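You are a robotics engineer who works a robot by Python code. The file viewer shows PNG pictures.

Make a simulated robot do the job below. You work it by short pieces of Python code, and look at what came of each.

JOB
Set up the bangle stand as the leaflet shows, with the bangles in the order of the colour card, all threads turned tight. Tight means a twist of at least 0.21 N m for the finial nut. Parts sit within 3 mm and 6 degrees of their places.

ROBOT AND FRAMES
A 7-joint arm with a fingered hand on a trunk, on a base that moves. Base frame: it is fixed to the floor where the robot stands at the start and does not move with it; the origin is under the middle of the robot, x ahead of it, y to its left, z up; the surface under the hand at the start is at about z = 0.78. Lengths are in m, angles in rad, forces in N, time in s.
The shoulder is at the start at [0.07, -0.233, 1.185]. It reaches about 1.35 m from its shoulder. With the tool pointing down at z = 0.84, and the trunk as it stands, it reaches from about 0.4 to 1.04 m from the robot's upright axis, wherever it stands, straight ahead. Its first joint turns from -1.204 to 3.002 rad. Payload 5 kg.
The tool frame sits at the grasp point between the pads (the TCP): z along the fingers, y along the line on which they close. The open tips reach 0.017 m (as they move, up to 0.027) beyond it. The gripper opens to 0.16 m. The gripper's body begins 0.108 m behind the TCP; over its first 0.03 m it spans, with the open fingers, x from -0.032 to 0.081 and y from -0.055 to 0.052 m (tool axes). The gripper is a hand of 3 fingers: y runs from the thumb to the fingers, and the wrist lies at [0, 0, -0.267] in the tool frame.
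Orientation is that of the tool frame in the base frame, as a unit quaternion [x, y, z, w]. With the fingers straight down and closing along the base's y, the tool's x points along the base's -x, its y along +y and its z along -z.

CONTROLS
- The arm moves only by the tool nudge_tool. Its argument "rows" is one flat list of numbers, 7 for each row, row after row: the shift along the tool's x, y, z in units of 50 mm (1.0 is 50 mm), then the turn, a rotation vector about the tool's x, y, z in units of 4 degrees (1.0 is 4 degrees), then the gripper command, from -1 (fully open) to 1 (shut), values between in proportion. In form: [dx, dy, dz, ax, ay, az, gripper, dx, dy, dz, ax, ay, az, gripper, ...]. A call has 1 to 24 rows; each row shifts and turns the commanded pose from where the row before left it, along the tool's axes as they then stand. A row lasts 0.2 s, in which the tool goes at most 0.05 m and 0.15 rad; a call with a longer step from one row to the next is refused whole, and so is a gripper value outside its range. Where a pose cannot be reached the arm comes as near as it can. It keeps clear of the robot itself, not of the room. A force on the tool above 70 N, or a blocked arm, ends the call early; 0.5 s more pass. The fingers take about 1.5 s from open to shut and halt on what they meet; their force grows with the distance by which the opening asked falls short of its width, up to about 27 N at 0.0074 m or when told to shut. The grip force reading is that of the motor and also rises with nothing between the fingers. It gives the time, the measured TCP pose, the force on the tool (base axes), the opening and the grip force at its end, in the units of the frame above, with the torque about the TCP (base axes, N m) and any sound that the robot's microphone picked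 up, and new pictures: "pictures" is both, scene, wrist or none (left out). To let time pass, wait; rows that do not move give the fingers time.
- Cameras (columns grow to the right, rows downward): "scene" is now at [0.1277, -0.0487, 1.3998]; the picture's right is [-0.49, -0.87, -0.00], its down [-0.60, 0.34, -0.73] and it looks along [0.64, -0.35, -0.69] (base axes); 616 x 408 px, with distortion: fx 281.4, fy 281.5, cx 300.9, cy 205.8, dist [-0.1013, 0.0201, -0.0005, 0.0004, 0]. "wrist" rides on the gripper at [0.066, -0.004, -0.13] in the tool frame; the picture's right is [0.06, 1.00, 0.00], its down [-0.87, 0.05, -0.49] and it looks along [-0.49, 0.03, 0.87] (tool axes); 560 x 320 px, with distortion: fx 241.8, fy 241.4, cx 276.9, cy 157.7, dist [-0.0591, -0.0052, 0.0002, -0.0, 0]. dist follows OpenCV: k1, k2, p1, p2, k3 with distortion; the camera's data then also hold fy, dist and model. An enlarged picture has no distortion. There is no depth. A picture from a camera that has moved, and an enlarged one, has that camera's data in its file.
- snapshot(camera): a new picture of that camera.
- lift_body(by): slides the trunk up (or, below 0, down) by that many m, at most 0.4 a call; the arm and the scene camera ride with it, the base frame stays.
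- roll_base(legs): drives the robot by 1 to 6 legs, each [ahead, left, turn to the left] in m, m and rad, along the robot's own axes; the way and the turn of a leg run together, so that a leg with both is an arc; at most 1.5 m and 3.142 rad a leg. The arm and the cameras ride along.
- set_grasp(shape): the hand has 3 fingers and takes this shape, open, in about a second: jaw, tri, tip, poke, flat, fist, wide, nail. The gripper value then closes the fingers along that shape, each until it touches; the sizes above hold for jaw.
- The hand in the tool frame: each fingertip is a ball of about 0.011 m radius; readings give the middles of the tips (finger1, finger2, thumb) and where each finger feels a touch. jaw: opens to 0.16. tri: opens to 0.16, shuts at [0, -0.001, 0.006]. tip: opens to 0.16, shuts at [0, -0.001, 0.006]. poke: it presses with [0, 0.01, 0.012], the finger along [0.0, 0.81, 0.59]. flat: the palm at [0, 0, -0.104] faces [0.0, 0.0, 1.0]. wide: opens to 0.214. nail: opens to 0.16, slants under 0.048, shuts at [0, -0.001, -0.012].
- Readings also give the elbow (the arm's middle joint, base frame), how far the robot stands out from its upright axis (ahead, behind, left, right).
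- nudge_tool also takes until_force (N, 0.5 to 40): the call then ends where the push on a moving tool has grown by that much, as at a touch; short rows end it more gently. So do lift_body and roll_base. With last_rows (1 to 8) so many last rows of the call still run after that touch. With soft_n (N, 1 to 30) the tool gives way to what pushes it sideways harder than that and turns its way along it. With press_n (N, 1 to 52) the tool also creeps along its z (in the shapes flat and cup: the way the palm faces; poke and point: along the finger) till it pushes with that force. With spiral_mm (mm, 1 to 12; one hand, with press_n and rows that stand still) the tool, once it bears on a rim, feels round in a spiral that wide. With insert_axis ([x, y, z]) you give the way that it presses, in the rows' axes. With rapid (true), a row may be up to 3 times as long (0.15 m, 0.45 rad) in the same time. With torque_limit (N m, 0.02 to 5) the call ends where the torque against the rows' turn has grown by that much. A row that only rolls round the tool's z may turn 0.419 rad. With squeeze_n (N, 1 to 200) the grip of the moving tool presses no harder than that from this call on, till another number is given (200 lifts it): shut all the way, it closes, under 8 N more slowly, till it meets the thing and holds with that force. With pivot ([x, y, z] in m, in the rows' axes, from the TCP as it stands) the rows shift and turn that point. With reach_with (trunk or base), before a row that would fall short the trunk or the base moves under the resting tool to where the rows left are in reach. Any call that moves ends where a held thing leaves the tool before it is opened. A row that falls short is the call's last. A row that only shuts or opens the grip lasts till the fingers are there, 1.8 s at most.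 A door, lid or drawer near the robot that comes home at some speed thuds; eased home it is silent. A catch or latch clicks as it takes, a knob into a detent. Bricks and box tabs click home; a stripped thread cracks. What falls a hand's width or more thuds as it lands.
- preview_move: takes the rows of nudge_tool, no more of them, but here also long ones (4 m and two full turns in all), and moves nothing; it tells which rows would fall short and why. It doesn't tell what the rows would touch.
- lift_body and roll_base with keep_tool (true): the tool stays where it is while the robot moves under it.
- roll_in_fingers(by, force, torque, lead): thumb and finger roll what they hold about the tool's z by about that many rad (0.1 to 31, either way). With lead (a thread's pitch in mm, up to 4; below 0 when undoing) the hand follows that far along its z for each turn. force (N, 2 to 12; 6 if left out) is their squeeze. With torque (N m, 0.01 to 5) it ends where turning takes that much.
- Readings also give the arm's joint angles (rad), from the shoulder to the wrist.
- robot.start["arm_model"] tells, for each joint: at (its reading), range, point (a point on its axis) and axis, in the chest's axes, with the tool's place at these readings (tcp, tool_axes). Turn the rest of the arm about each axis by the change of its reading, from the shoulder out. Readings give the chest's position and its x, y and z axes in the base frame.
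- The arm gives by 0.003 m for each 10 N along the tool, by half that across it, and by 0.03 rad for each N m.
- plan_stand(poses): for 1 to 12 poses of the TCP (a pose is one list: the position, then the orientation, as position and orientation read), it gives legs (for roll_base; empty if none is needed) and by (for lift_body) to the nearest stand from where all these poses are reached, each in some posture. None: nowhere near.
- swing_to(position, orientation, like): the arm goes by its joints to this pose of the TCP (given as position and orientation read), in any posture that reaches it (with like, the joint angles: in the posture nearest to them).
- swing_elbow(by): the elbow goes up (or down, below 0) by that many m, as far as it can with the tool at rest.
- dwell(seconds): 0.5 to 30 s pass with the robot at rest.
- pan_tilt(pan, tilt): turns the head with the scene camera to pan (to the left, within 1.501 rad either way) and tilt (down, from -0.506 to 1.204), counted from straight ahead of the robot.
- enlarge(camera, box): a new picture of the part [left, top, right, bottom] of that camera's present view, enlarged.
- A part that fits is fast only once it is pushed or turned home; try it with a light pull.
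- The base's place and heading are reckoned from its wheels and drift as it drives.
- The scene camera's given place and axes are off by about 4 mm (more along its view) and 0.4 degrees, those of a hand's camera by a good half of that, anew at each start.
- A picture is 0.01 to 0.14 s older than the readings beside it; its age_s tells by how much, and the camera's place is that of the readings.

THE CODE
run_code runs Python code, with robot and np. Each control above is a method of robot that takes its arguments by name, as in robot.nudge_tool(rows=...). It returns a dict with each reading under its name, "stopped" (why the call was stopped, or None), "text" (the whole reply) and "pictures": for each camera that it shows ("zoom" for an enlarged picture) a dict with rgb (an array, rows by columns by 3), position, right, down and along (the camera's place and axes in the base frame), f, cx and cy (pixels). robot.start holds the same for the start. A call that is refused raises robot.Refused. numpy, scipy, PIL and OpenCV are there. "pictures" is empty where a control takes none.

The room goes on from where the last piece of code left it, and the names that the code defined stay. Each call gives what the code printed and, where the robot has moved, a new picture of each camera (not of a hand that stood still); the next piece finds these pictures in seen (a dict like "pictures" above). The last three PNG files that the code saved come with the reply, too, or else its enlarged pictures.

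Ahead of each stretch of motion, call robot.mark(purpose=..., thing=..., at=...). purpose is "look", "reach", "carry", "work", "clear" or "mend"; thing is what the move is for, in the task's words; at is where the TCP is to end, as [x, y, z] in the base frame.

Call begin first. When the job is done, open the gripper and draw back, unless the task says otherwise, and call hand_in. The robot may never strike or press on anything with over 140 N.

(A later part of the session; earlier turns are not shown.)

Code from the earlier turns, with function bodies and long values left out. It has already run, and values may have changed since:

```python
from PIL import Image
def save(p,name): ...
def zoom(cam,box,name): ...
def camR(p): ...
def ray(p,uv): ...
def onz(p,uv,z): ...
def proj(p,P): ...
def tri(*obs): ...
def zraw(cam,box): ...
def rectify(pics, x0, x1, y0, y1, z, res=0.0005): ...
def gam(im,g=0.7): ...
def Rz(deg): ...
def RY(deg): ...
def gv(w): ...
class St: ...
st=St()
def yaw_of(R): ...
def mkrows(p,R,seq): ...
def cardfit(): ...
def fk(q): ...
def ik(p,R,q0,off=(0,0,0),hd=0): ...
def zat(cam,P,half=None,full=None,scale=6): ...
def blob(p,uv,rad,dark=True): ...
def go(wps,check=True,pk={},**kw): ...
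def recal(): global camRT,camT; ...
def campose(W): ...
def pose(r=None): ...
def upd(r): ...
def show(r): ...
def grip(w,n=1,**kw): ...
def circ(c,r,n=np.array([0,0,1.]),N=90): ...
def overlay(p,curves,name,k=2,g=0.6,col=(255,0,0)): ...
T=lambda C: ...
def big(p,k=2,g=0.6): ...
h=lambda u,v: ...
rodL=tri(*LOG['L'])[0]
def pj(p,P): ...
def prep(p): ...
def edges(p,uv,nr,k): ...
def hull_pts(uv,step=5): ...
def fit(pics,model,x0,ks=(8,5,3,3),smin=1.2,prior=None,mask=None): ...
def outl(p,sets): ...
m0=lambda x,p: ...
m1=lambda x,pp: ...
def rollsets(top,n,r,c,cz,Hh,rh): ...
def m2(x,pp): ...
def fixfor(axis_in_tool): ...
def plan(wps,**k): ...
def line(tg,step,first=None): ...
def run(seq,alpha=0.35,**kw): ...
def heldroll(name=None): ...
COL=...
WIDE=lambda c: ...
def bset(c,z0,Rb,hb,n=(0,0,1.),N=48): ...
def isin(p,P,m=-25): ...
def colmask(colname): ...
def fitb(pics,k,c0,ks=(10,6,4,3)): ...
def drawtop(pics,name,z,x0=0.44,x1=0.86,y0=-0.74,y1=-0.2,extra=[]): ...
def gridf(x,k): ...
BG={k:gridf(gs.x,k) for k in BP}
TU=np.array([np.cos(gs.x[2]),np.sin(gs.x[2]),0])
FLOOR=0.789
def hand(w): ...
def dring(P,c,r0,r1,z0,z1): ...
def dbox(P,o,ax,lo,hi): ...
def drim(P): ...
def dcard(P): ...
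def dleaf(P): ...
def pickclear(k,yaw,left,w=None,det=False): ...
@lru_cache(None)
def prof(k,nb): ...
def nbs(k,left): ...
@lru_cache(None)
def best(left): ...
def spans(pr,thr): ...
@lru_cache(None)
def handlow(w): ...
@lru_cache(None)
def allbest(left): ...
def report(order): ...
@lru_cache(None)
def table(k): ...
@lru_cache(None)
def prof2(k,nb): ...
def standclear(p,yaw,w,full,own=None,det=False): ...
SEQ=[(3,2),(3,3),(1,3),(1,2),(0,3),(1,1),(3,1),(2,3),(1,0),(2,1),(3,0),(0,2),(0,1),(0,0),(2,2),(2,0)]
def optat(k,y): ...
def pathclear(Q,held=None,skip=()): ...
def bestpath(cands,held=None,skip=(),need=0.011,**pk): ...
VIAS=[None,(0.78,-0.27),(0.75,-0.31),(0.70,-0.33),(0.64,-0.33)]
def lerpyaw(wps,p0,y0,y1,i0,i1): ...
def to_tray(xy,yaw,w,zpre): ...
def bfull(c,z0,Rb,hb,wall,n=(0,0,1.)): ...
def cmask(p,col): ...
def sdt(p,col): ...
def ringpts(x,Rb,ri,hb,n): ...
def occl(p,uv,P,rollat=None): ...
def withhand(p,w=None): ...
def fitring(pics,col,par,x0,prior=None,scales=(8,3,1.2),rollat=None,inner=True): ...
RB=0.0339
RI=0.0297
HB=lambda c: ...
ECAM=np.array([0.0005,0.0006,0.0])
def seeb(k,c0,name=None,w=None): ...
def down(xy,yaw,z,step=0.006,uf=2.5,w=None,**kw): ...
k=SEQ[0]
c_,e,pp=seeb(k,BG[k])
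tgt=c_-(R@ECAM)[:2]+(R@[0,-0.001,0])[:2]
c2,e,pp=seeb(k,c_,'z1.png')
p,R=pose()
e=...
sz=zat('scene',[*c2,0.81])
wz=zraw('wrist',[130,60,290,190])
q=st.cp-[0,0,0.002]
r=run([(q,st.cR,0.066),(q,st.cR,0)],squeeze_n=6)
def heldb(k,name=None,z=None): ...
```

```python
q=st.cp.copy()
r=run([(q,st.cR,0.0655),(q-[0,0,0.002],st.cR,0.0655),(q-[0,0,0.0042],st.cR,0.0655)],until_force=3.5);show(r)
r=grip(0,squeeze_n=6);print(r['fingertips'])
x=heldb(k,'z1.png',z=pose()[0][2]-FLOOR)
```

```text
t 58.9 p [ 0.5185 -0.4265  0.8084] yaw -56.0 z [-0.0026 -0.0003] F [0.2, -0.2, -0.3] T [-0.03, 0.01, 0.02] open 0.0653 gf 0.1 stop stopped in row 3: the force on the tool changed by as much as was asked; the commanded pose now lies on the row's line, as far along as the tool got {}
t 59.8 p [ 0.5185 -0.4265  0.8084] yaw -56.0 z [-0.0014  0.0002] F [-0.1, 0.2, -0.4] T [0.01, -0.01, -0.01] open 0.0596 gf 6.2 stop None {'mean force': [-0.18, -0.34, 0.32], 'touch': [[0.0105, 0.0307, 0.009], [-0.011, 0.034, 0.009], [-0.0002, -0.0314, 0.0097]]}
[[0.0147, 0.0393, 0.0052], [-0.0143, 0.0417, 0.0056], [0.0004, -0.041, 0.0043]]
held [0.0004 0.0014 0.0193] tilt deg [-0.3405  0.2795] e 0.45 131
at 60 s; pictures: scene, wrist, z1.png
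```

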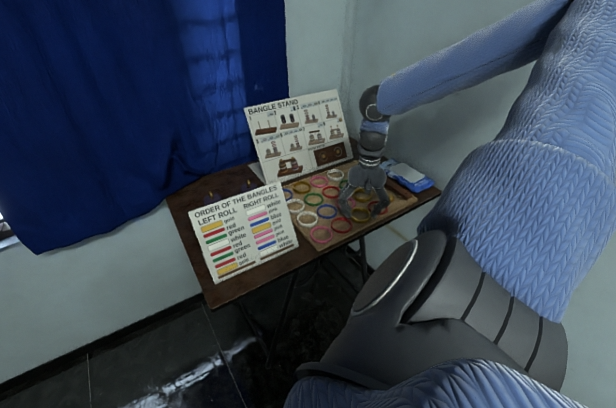

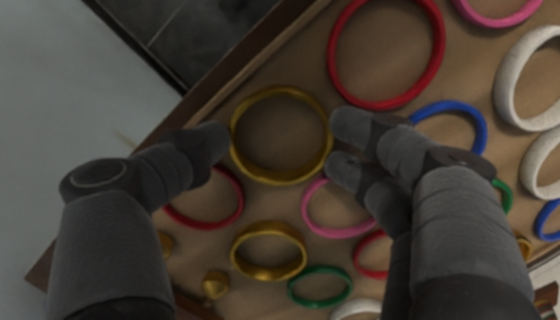

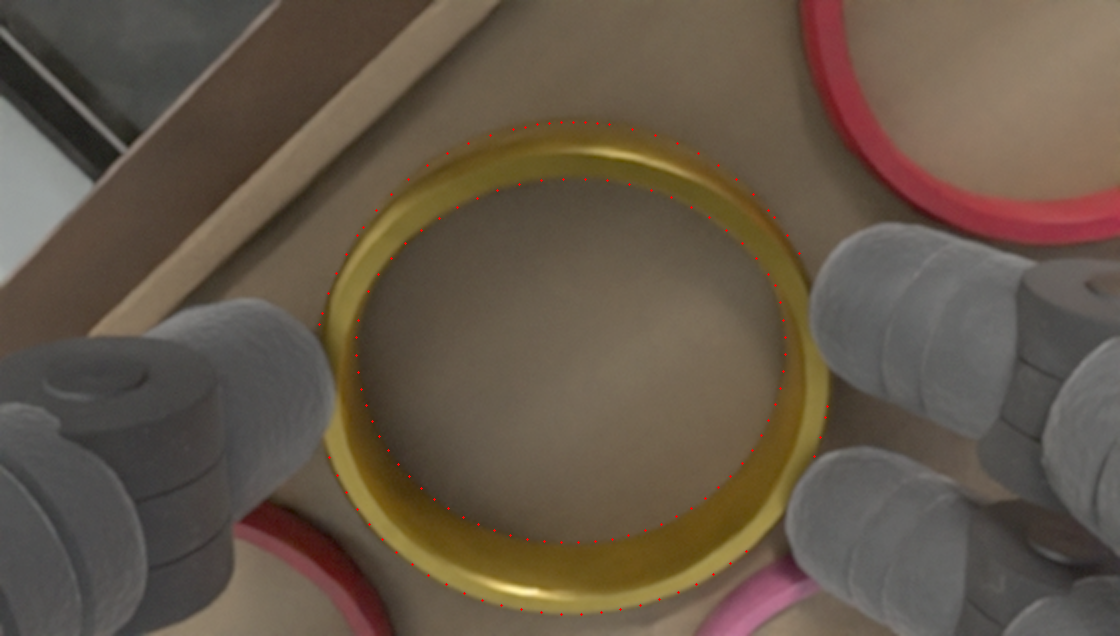

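```python
def to_stand(rod,nm,yaw,off,zpre=0.928):
    p,R=pose();p=st.cp.copy();C=[];T=rod[:2]-(RY(yaw)@np.r_[off[:2],0])[:2]
    for via in VIAS[::-1]:
        for h1 in (0.968,1.0):
            for h2 in (0.88,0.92,0.97,1.0):
                if h2>h1+0.003: continue
                wps=[((p[0],p[1],p[2]+0.014),0,0,0.004),((p[0],p[1],h2),0,0,min(0.08,h2-p[2]-0.03))]
                if via: wps.append(((*via,max(h2,h1-0.005)),0,0,0.08))
                wps+=[((T[0],T[1],h1),0,0,h1-0.945),((T[0],T[1],zpre),0,0)]
                C.append(lerpyaw(wps,p,st.yaw,yaw,1,len(wps)-2))
    wps,cost=bestpath(C,held=0.066,skip=(nm,))
    assert cost<1.6
    return go(wps,pk=dict(amax=0.25))
def seeroll(c0,name=None):
    W=st.W;uv=pj(W,circ([c0[0],c0[1],0.895],0.04));lo=np.maximum(uv.min(0),0);hi=np.minimum(uv.max(0),[559,319])
    pp=zraw('wrist',[*lo,*hi]);p,R=pose()
    return pp
robot.mark(purpose='carry',thing='gold bangle onto the left roll',at=[rodL[0],rodL[1],0.825])
st.zpick=pose()[0][2]
r=to_stand(rodL,'L',-50,x)
x=heldb(k,'z1.png',z=x[2])
pp=seeroll(rodL);overlay(pp,[circ(rodL,0.003,N=20),circ([*rodL[:2],0.895],0.0236)],'z2.png')
```

```text
path {'card': 29, 'leaf': 150, 'L': 23, 'R': 26} 17 rows 0.58
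18 rows; err [-0.2986 -0.3557 -0.0956] t 60.9 p [ 0.5167 -0.4269  0.8324] yaw -56.0 z [-0.0018 -0.0006] F [-0.5, 0.4, -1.2] T [-0.01, 0.0, 0.01] open 0.0371 gf 0.2 stop stopped in row 3: the held thing left the tool; the commanded pose is now the measured one {}
held [ 0.0003 -0.0009  0.0419] tilt deg [-0.7467  2.8059] e 0.54 102
Traceback (most recent call last):
  File "code48", line 23, in <module>
    pp=seeroll(rodL);overlay(pp,[circ(rodL,0.003,N=20),circ([*rodL[:2],0.895],0.0236)],'z2.png')
  File "code48", line 17, in seeroll
    pp=zraw('wrist',[*lo,*hi]);p,R=pose()
  File "code7", line 3, in zraw
    return robot.enlarge(camera=cam,box=[float(b) for b in box])['pictures']['zoom']
           ~~~~~~~~~~~~~^^^^^^^^^^^^^^^^^^^^^^^^^^^^^^^^^^^^^^^^
Refused: 2087.6445398209253 is not a number from 0 to 320
at 62 s; pictures: scene, wrist, z1.png
```

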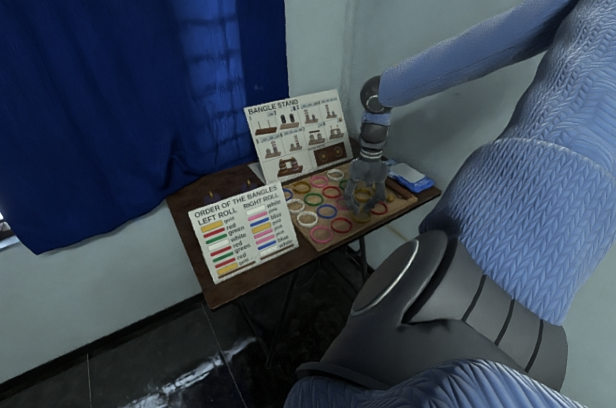

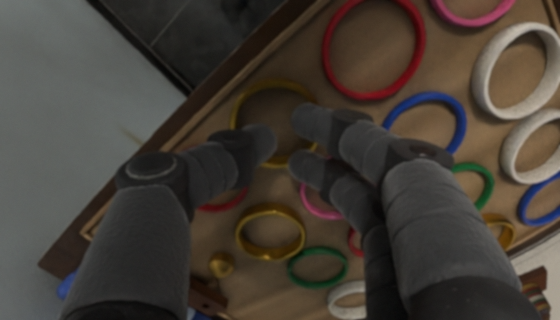

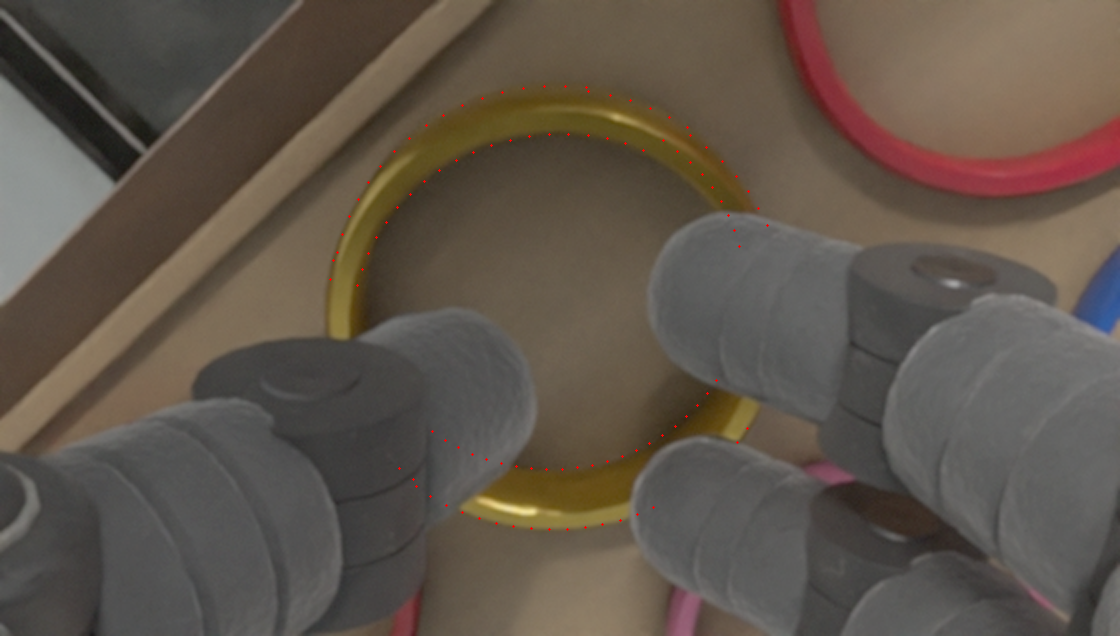

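```python
p,R=pose()
sj=zat('scene',p+[0,0,0.015],scale=8)
robot.mark(purpose='mend',thing='gold bangle, new grip after it slipped',at=[0.5185,-0.4265,0.808])
r=robot.set_grasp(shape='nail');upd(r);print(r['fingertips'],r['opening'])
r=grip(0.069,squeeze_n=5);print(r['fingertips'])
sn=zat('scene',p+[0,0,0.015],scale=8)
Image.fromarray(np.vstack([big(sj),big(sn)])).save('z1.png')
```

```text
[[0.0153, 0.0811, 0.0104], [-0.015, 0.0818, 0.0098], [0.0006, -0.0882, 0.0073]] 0.1598
t 64.9 p [ 0.5169 -0.4269  0.8322] yaw -56.0 z [-0.0019 -0.0004] F [-1.0, 0.0, 0.0] T [-0.02, 0.02, 0.01] open 0.0693 gf 0.1 stop None {'mean force': [-0.28, -0.11, 0.13]}
[[0.0151, 0.0448, 0.0033], [-0.0153, 0.045, 0.0043], [-0.0002, -0.0461, 0.003]]
at 65 s; pictures: scene, wrist, z1.png
```

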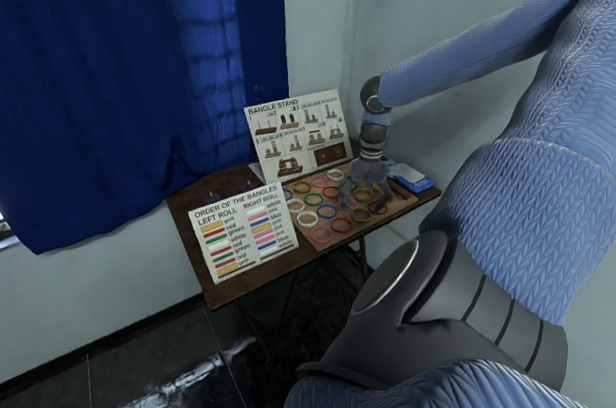

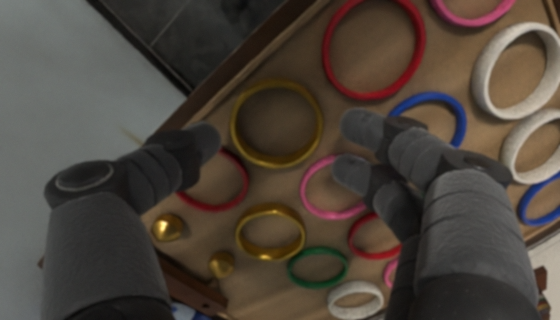

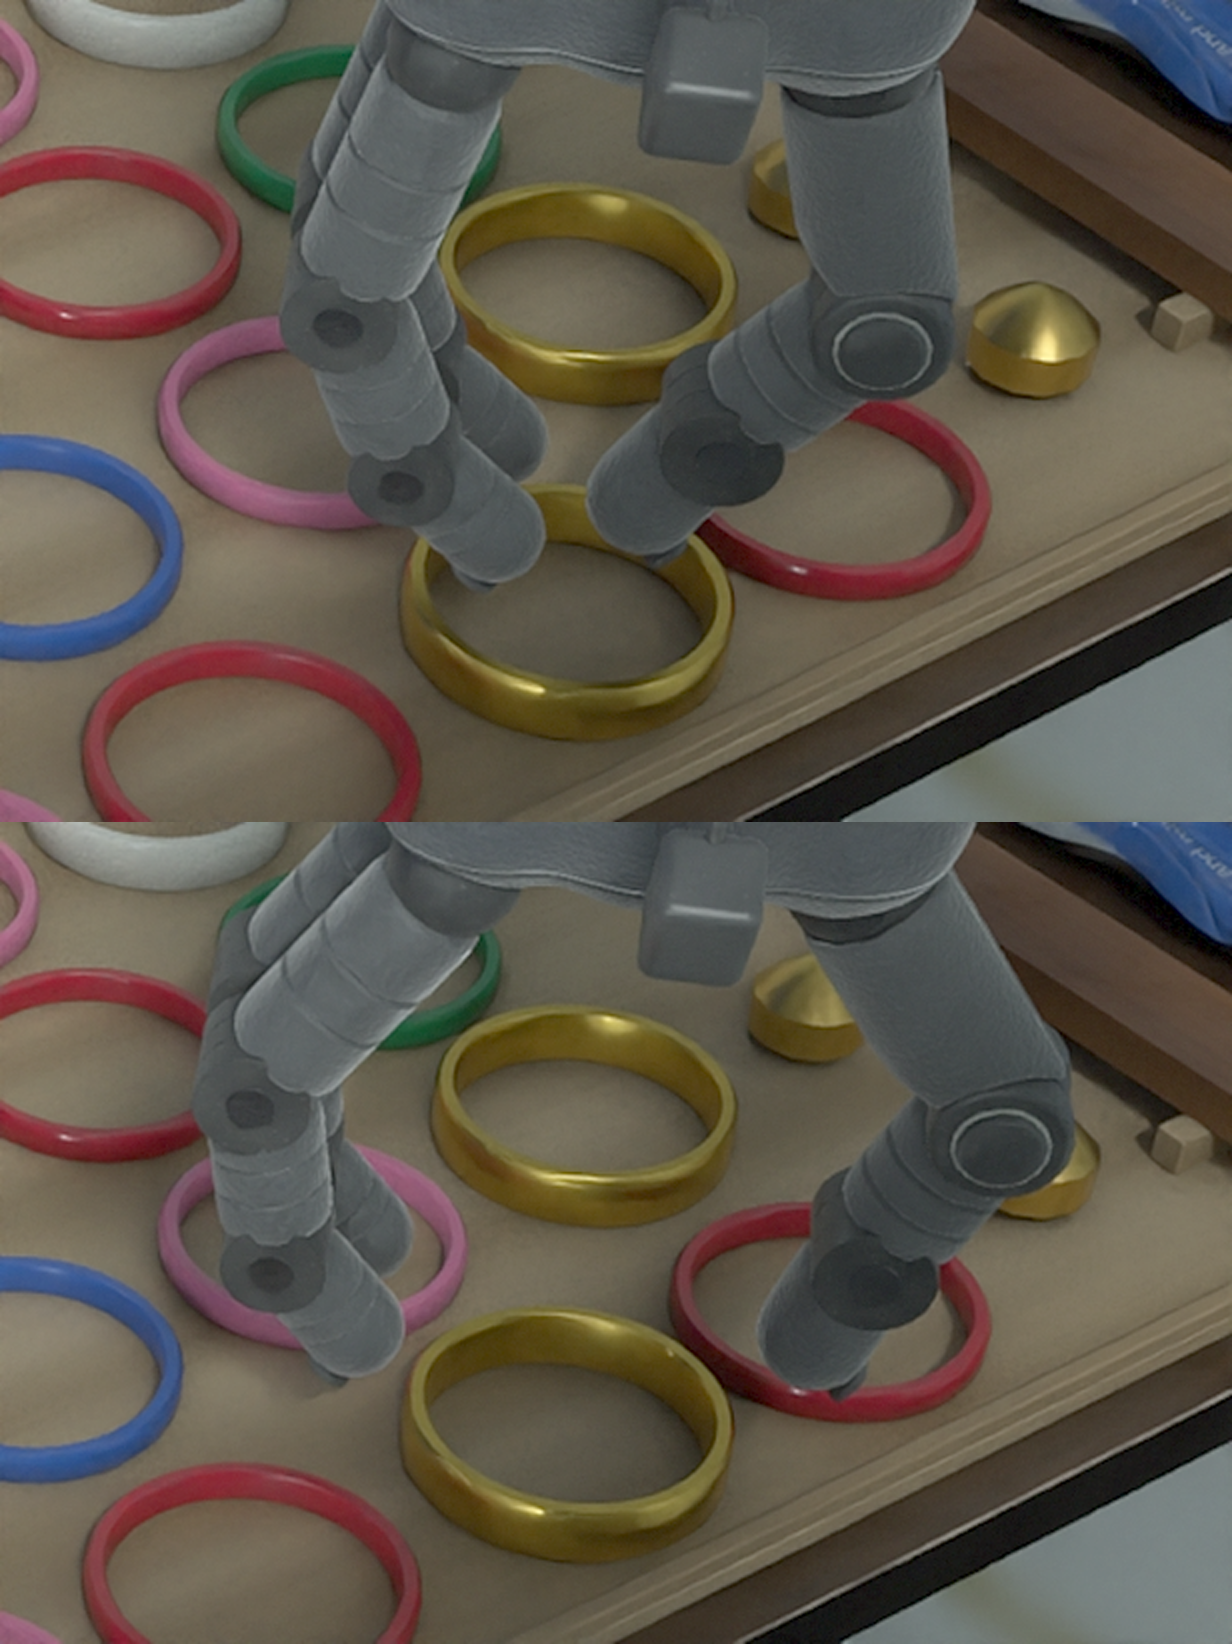

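```python
def rel(xy):
    """target seen by the wrist camera -> commanded frame"""
    return np.array(xy)+(st.cp-pose()[0])[:2]
c_,e,pp=seeb(k,np.array([0.517,-0.427]));p,R=pose();print(c_,e,R.T@(np.r_[c_,FLOOR]-p))
tgt=rel(c_-(R@[0.0003,0.0008,0])[:2])
Rt=RY(-56)
seq=[(np.r_[tgt,z],Rt,w) for z,w in ((0.826,0.069),(0.818,0.069),(0.813,0.069),(0.810,0.0655))]
r=run(seq);show(r)
r=robot.nudge_tool(rows=[0,0,0,0,0,0,gv(0.0655)]*6,press_n=3);upd(r);print(r['text']);print(pose()[0])
c2,e,pp=seeb(k,c_,'z1.png');p,R=pose();print(c2,e,R.T@(np.r_[c2,FLOOR]-p))
sn=zat('scene',p+[0,0,0.0],scale=10);Image.fromarray(big(sn)).save('z2.png')
```

```text
[ 0.5163 -0.4278] 0.7410002413506853 [-0.0004 -0.0009  0.0432]
t 66.2 p [ 0.5163 -0.4273  0.8096] yaw -56.0 z [-0.0019 -0.0006] F [0.5, 0.7, 0.0] T [-0.02, 0.06, 0.0] open 0.0688 gf 4.7 stop None {}
time: 67.9
position: [0.5174, -0.4279, 0.8068]
orientation: [0.469, 0.883, -0.001, 0.0]
ft_force: [0.0, 0.0, 0.3]
mean force: [-0.07, -0.12, 0.75]
ft_torque: [-0.03, 0.02, -0.03]
opening: 0.0656
grasp_force: 2.0
shape: nail
fingertips: [[0.0142, 0.041, 0.0022], [-0.015, 0.041, 0.0007], [-0.0002, -0.041, 0.0007]]
joint angles: [0.401, 2.077, -0.956, 2.087, -0.922, 0.169, 1.401]
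elbow: [0.1642, -0.4669, 1.4175]
joints allow a turn about the tool's z of: [1.571, -4.538]
trunk travel left (down, up): [-0.574, 0.366]
robot x, y, heading: [0.0382, 0.2607, 0.182]
stands out: [0.437, 0.28, 0.28, 0.833]
chest position: [0.0407, 0.2515, 1.1831]
chest axes: [[0.9832, 0.1823, -0.0011], [-0.1823, 0.9832, 0.0064], [0.0023, -0.006, 1.0]]
head pan, tilt: [-0.948, 0.681]
[ 0.5156 -0.428   0.8069]
[ 0.5167 -0.4266] 0.5751632880686199 [0.0005 0.0017 0.0179]
at 68 s; pictures: scene, wrist, z1.png, z2.png
```

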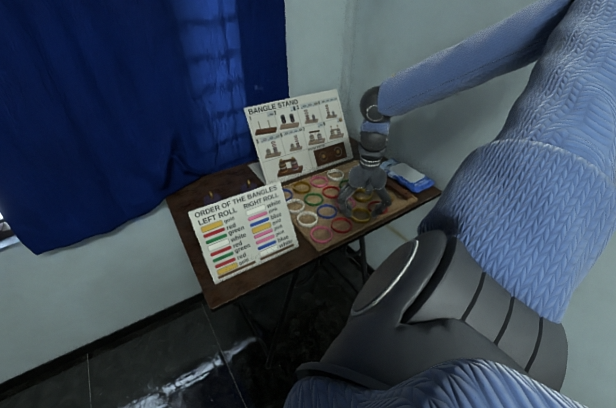

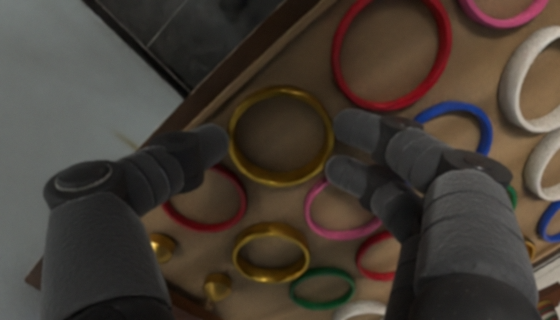

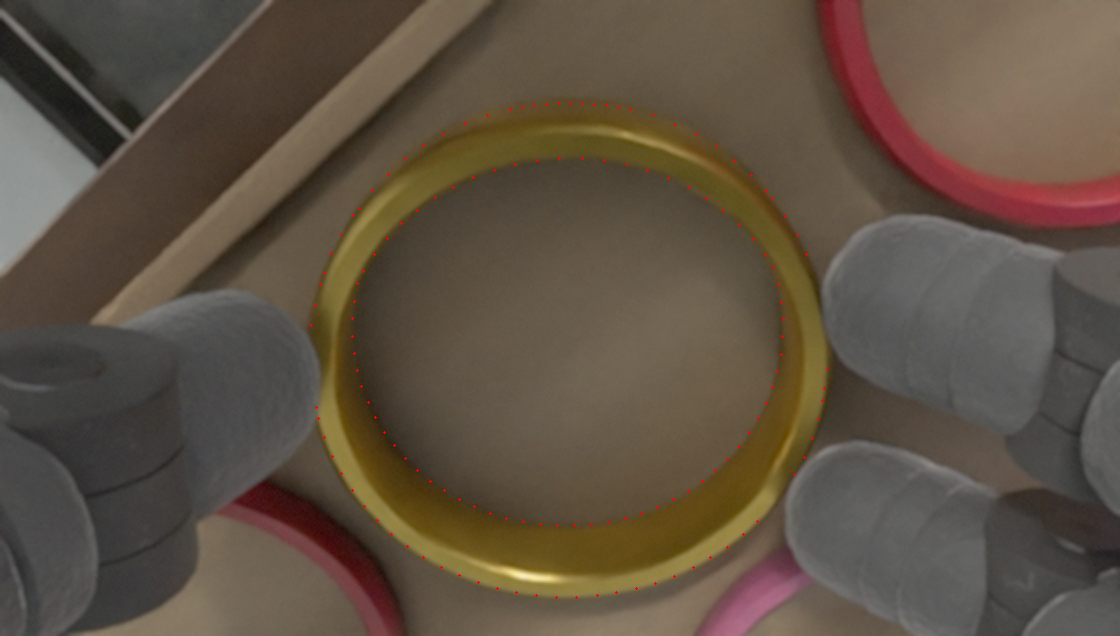

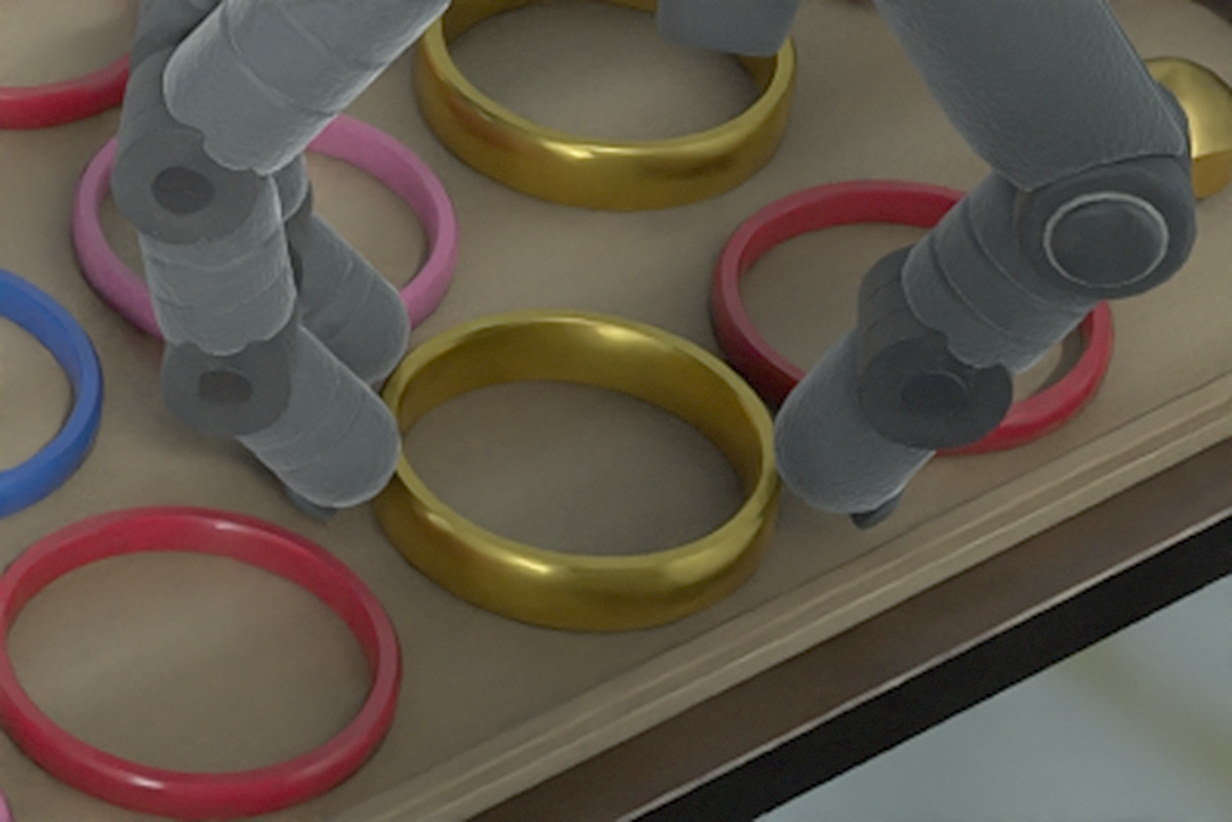

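```python
r=robot.nudge_tool(rows=[0,0,0,0,0,0,gv(0.0655)]*8,press_n=3);upd(r);show(r);print(r['fingertips'])
c2,e,pp=seeb(k,c_,'z1.png');p,R=pose();print(c2,e,R.T@(np.r_[c2,FLOOR]-p))
sn=zat('scene',p+[0,0,0.0],scale=10);Image.fromarray(big(sn)).save('z2.png')
```

```text
t 69.8 p [ 0.5177 -0.4279  0.8028] yaw -55.7 z [-0.0035 -0.0019] F [2.7, 0.4, 2.0] T [-0.07, 0.1, 0.11] open 0.0646 gf 0.0 stop None {'mean force': [1.07, -0.41, 1.1], 'touch': [None, None, [0.0066, -0.0476, 0.0114]]}
[[0.0146, 0.0434, 0.0017], [-0.0143, 0.0429, 0.0008], [0.0, -0.0446, -0.0001]]
[ 0.5186 -0.4266] 0.53917553844431 [0.0005 0.0015 0.0138]
at 70 s; pictures: scene, wrist, z1.png, z2.png
```

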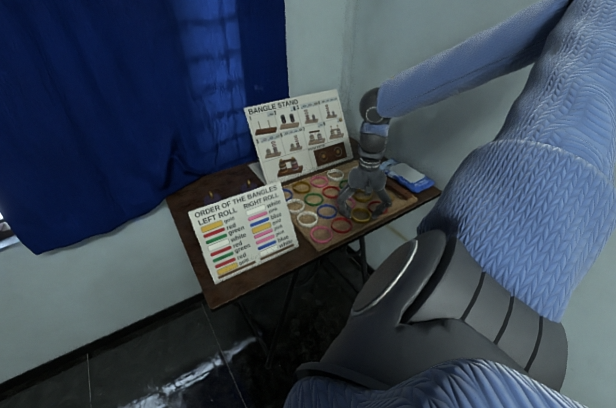

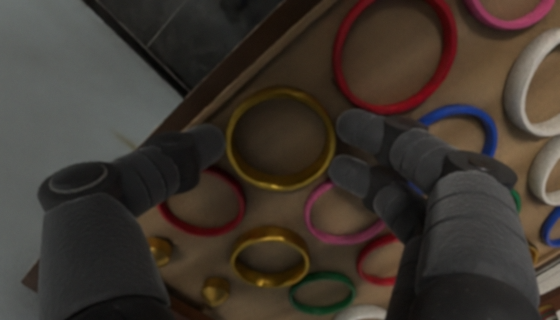

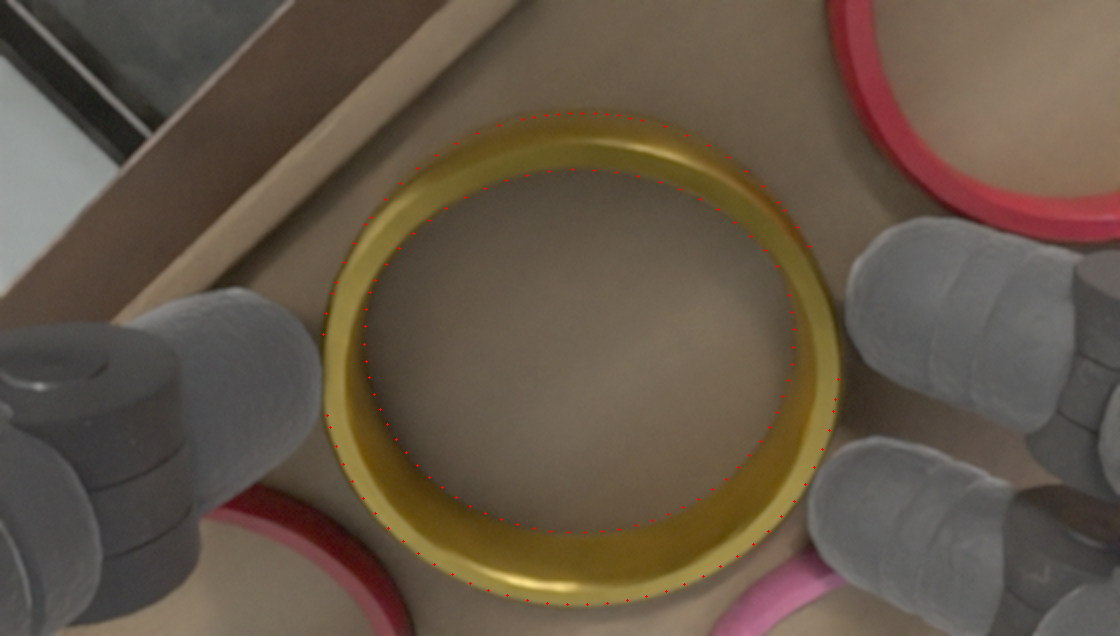

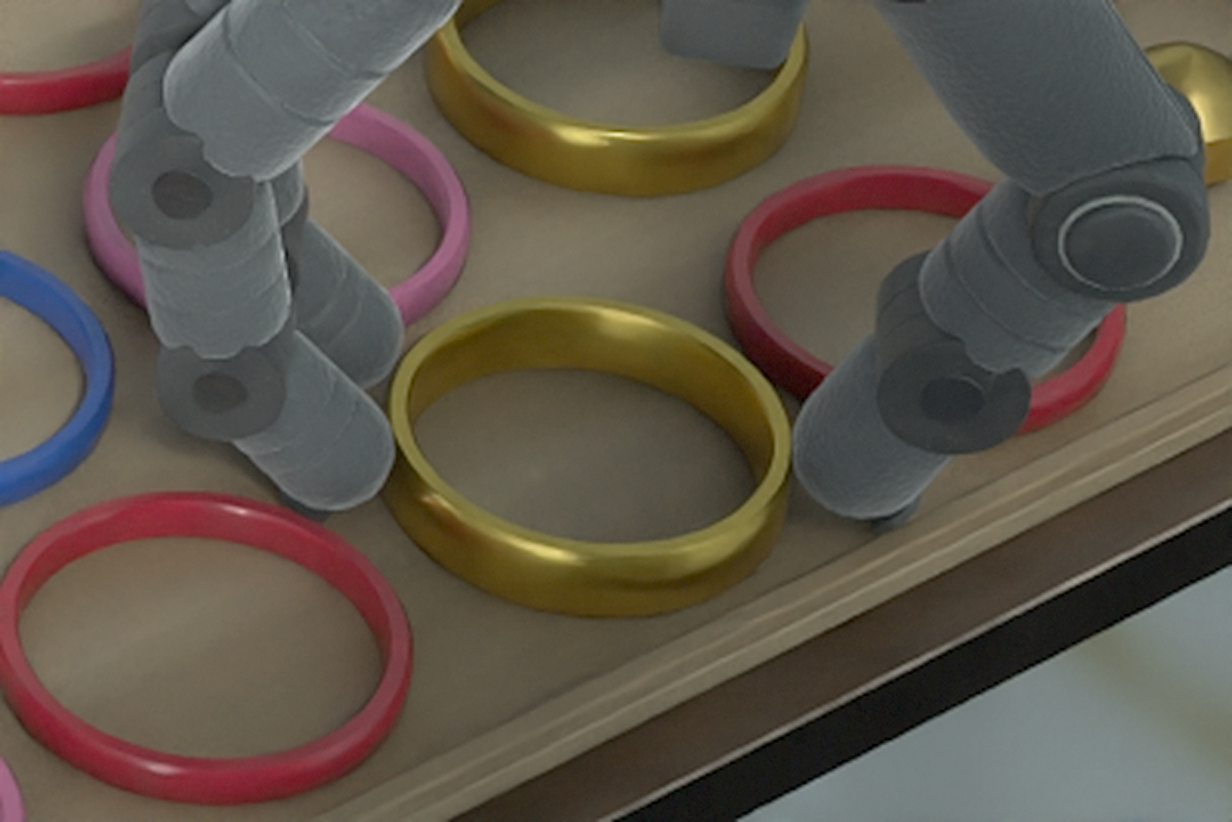

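```python
p,R=pose();d=R.T@(TU*0.0022)/0.05
r=robot.nudge_tool(rows=[d[0]/2,d[1]/2,0,0,0,0,gv(0.0655)]*2+[0,0,0,0,0,0,gv(0.0655)]*7,press_n=3);upd(r);show(r);print(r['fingertips'])
c2,e,pp=seeb(k,c_,'z1.png');p,R=pose();print(c2,e,R.T@(np.r_[c2,FLOOR]-p))
sn=zat('scene',p+[0,0,0.0],scale=10);Image.fromarray(big(sn)).save('z2.png')
```

```text
t 72.0 p [ 0.5188 -0.4276  0.8007] yaw -55.8 z [-0.0035 -0.0039] F [0.8, 0.1, 3.0] T [0.01, -0.07, 0.05] open 0.0653 gf 0.1 stop None {'mean force': [1.48, -0.36, 1.84], 'touch': [None, [-0.0149, 0.0419, 0.0134], [0.0036, -0.0485, 0.0115]]}
[[0.0146, 0.0434, 0.0017], [-0.0143, 0.0429, 0.0008], [0.0005, -0.0454, 0.0003]]
[ 0.5182 -0.4253] 0.8336120503659714 [0.0023 0.0009 0.0117]
at 72 s; pictures: scene, wrist, z1.png, z2.png
```

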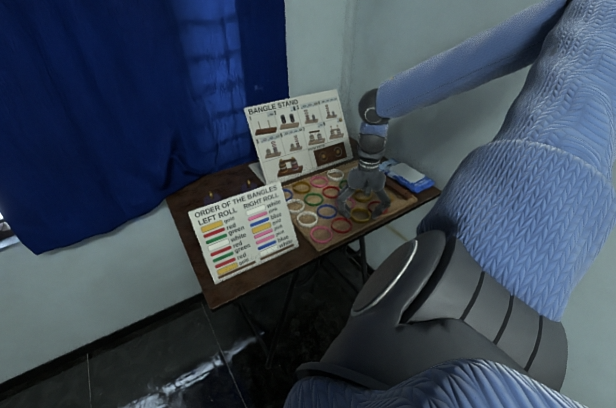

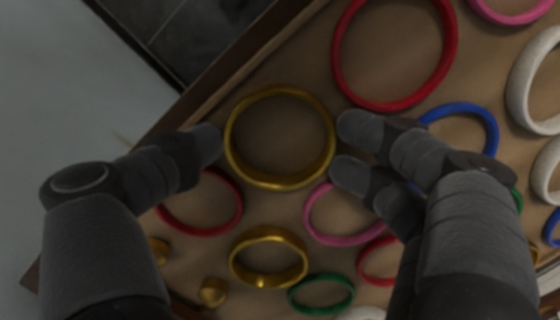

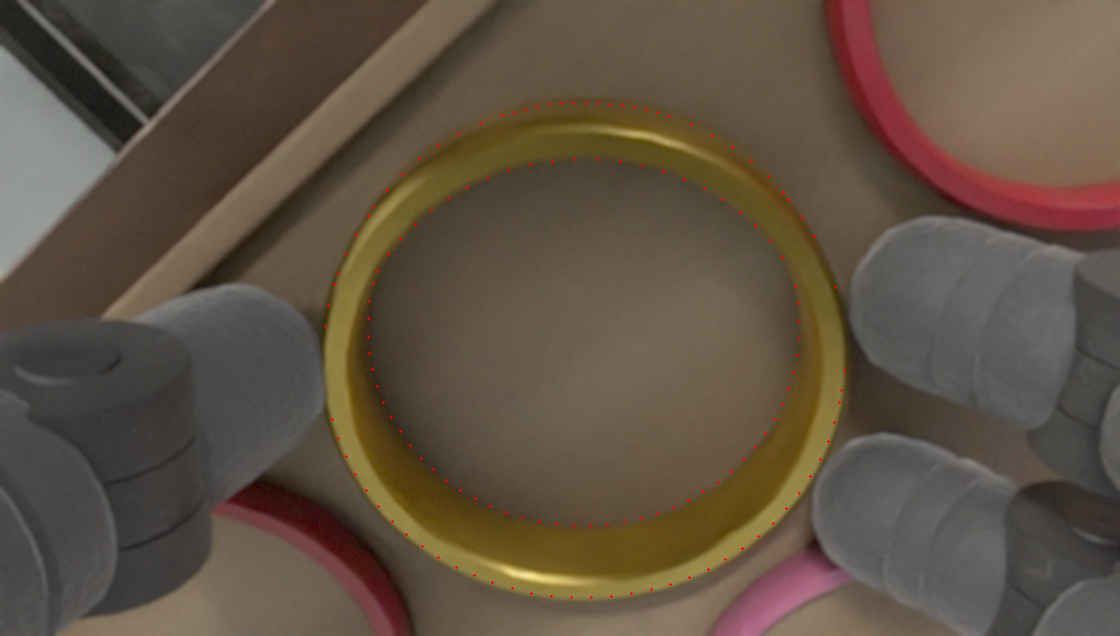

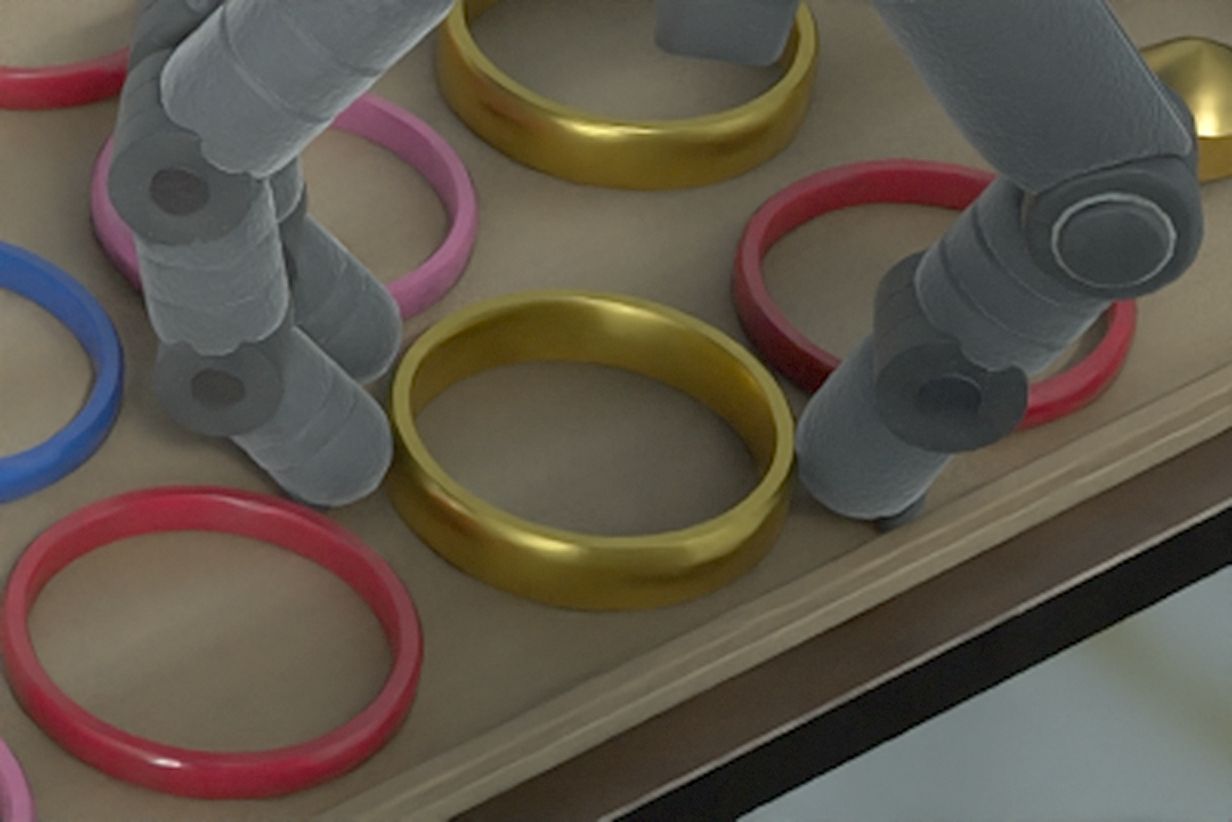

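```python
r=robot.nudge_tool(rows=[0,0,0,0,0,0,1]*6,press_n=3,squeeze_n=4);upd(r);show(r);print(r['fingertips'])
st.w=0;st.cp,st.cR=pose()
x=heldb(k,'z1.png',z=pose()[0][2]-FLOOR)
p,R=pose();sn=zat('scene',p+[0,0,0.0],scale=10);Image.fromarray(big(sn)).save('z2.png')
```

```text
t 73.4 p [ 0.518  -0.4275  0.7966] yaw -56.0 z [-0.0025 -0.0021] F [0.3, 0.6, 1.3] T [-0.05, 0.09, -0.03] open 0.0605 gf 4.5 stop None {'mean force': [-0.03, 0.14, 0.49], 'touch': [[0.0113, 0.0327, -0.0031], [-0.0102, 0.0325, -0.0034], [-0.0003, -0.0366, -0.0001]]}
[[0.015, 0.0396, -0.0039], [-0.0144, 0.0401, -0.003], [-0.0002, -0.0418, -0.0051]]
held [0.0026 0.0012 0.0061] tilt deg [-0.7321  0.1481] e 0.50 145
at 73 s; pictures: scene, wrist, z1.png, z2.png
```

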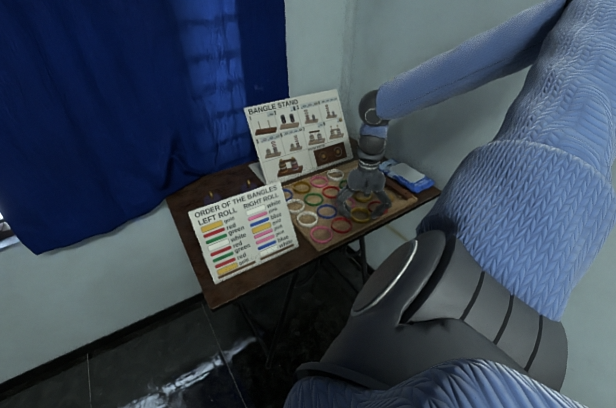

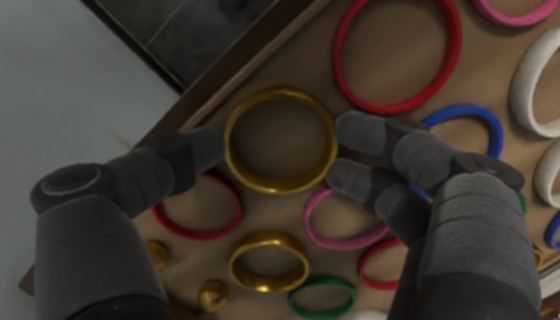

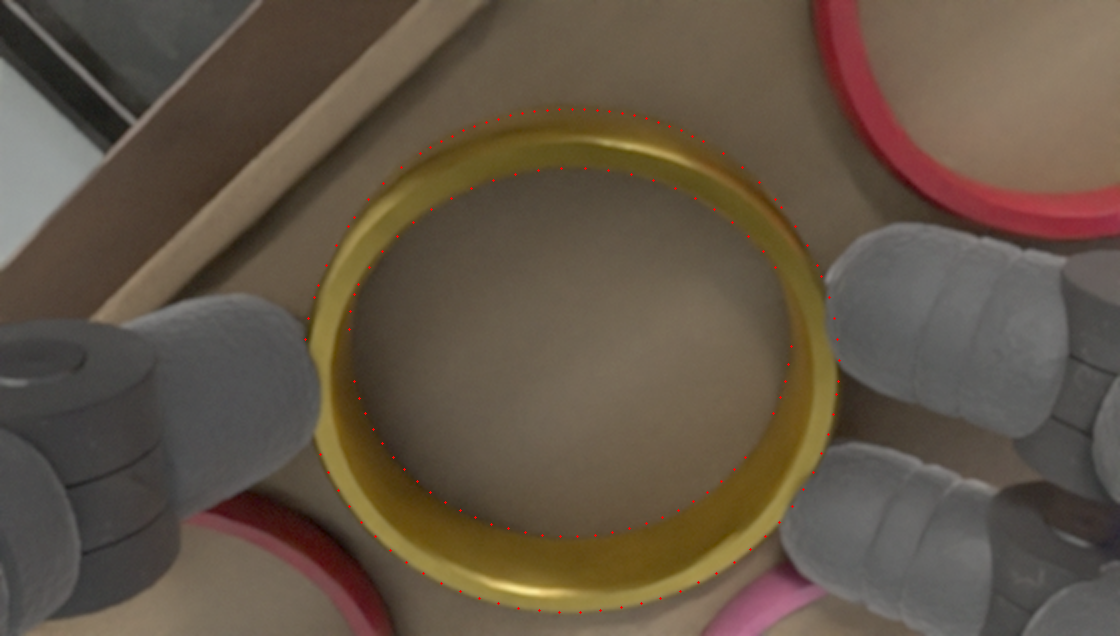

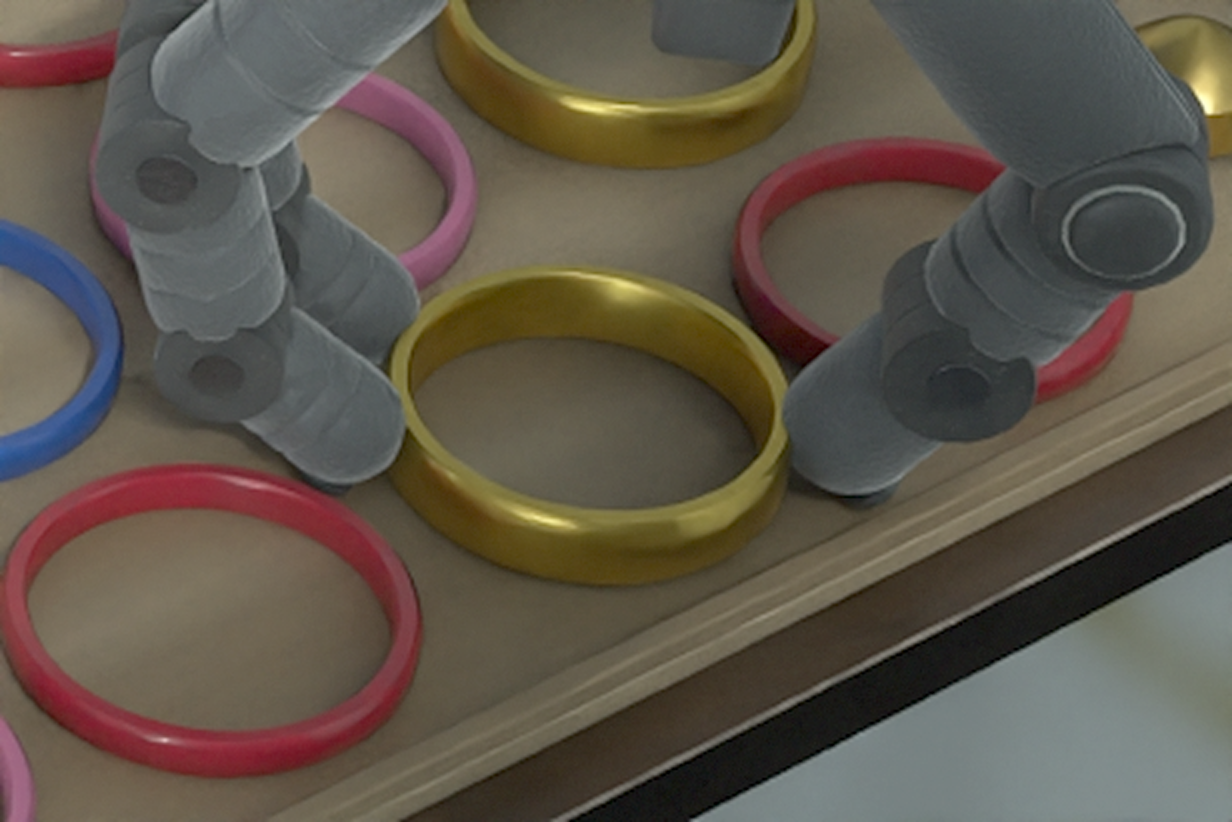

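```python
robot.mark(purpose='carry',thing='gold bangle onto the left roll',at=[rodL[0],rodL[1],0.82])
q=st.cp.copy();x0=x.copy()
r=run([(q+[0,0,z],RY(-56),0) for z in (0.004,0.012,0.022,0.034)]);show(r);print(r['fingertips'])
x=heldb(k,'z1.png',z=x0[2])
p,R=pose();sn=zat('scene',p+[0,0,0.0],scale=10);Image.fromarray(big(sn)).save('z2.png')
```

```text
t 74.8 p [ 0.519  -0.4276  0.8296] yaw -56.0 z [-0.0005 -0.0001] F [-0.7, -0.3, -0.2] T [-0.01, 0.0, 0.01] open 0.0605 gf 4.0 stop None {'touch': [[0.0118, 0.0322, -0.0028], [-0.0112, 0.0322, -0.0031], [0.0, -0.0335, -0.0035]]}
[[0.015, 0.0396, -0.0039], [-0.0144, 0.0401, -0.003], [-0.0002, -0.0418, -0.0051]]
held [0.0022 0.0012 0.0064] tilt deg [ 0.4445 -0.2264] e 0.40 142
at 75 s; pictures: scene, wrist, z1.png, z2.png
```

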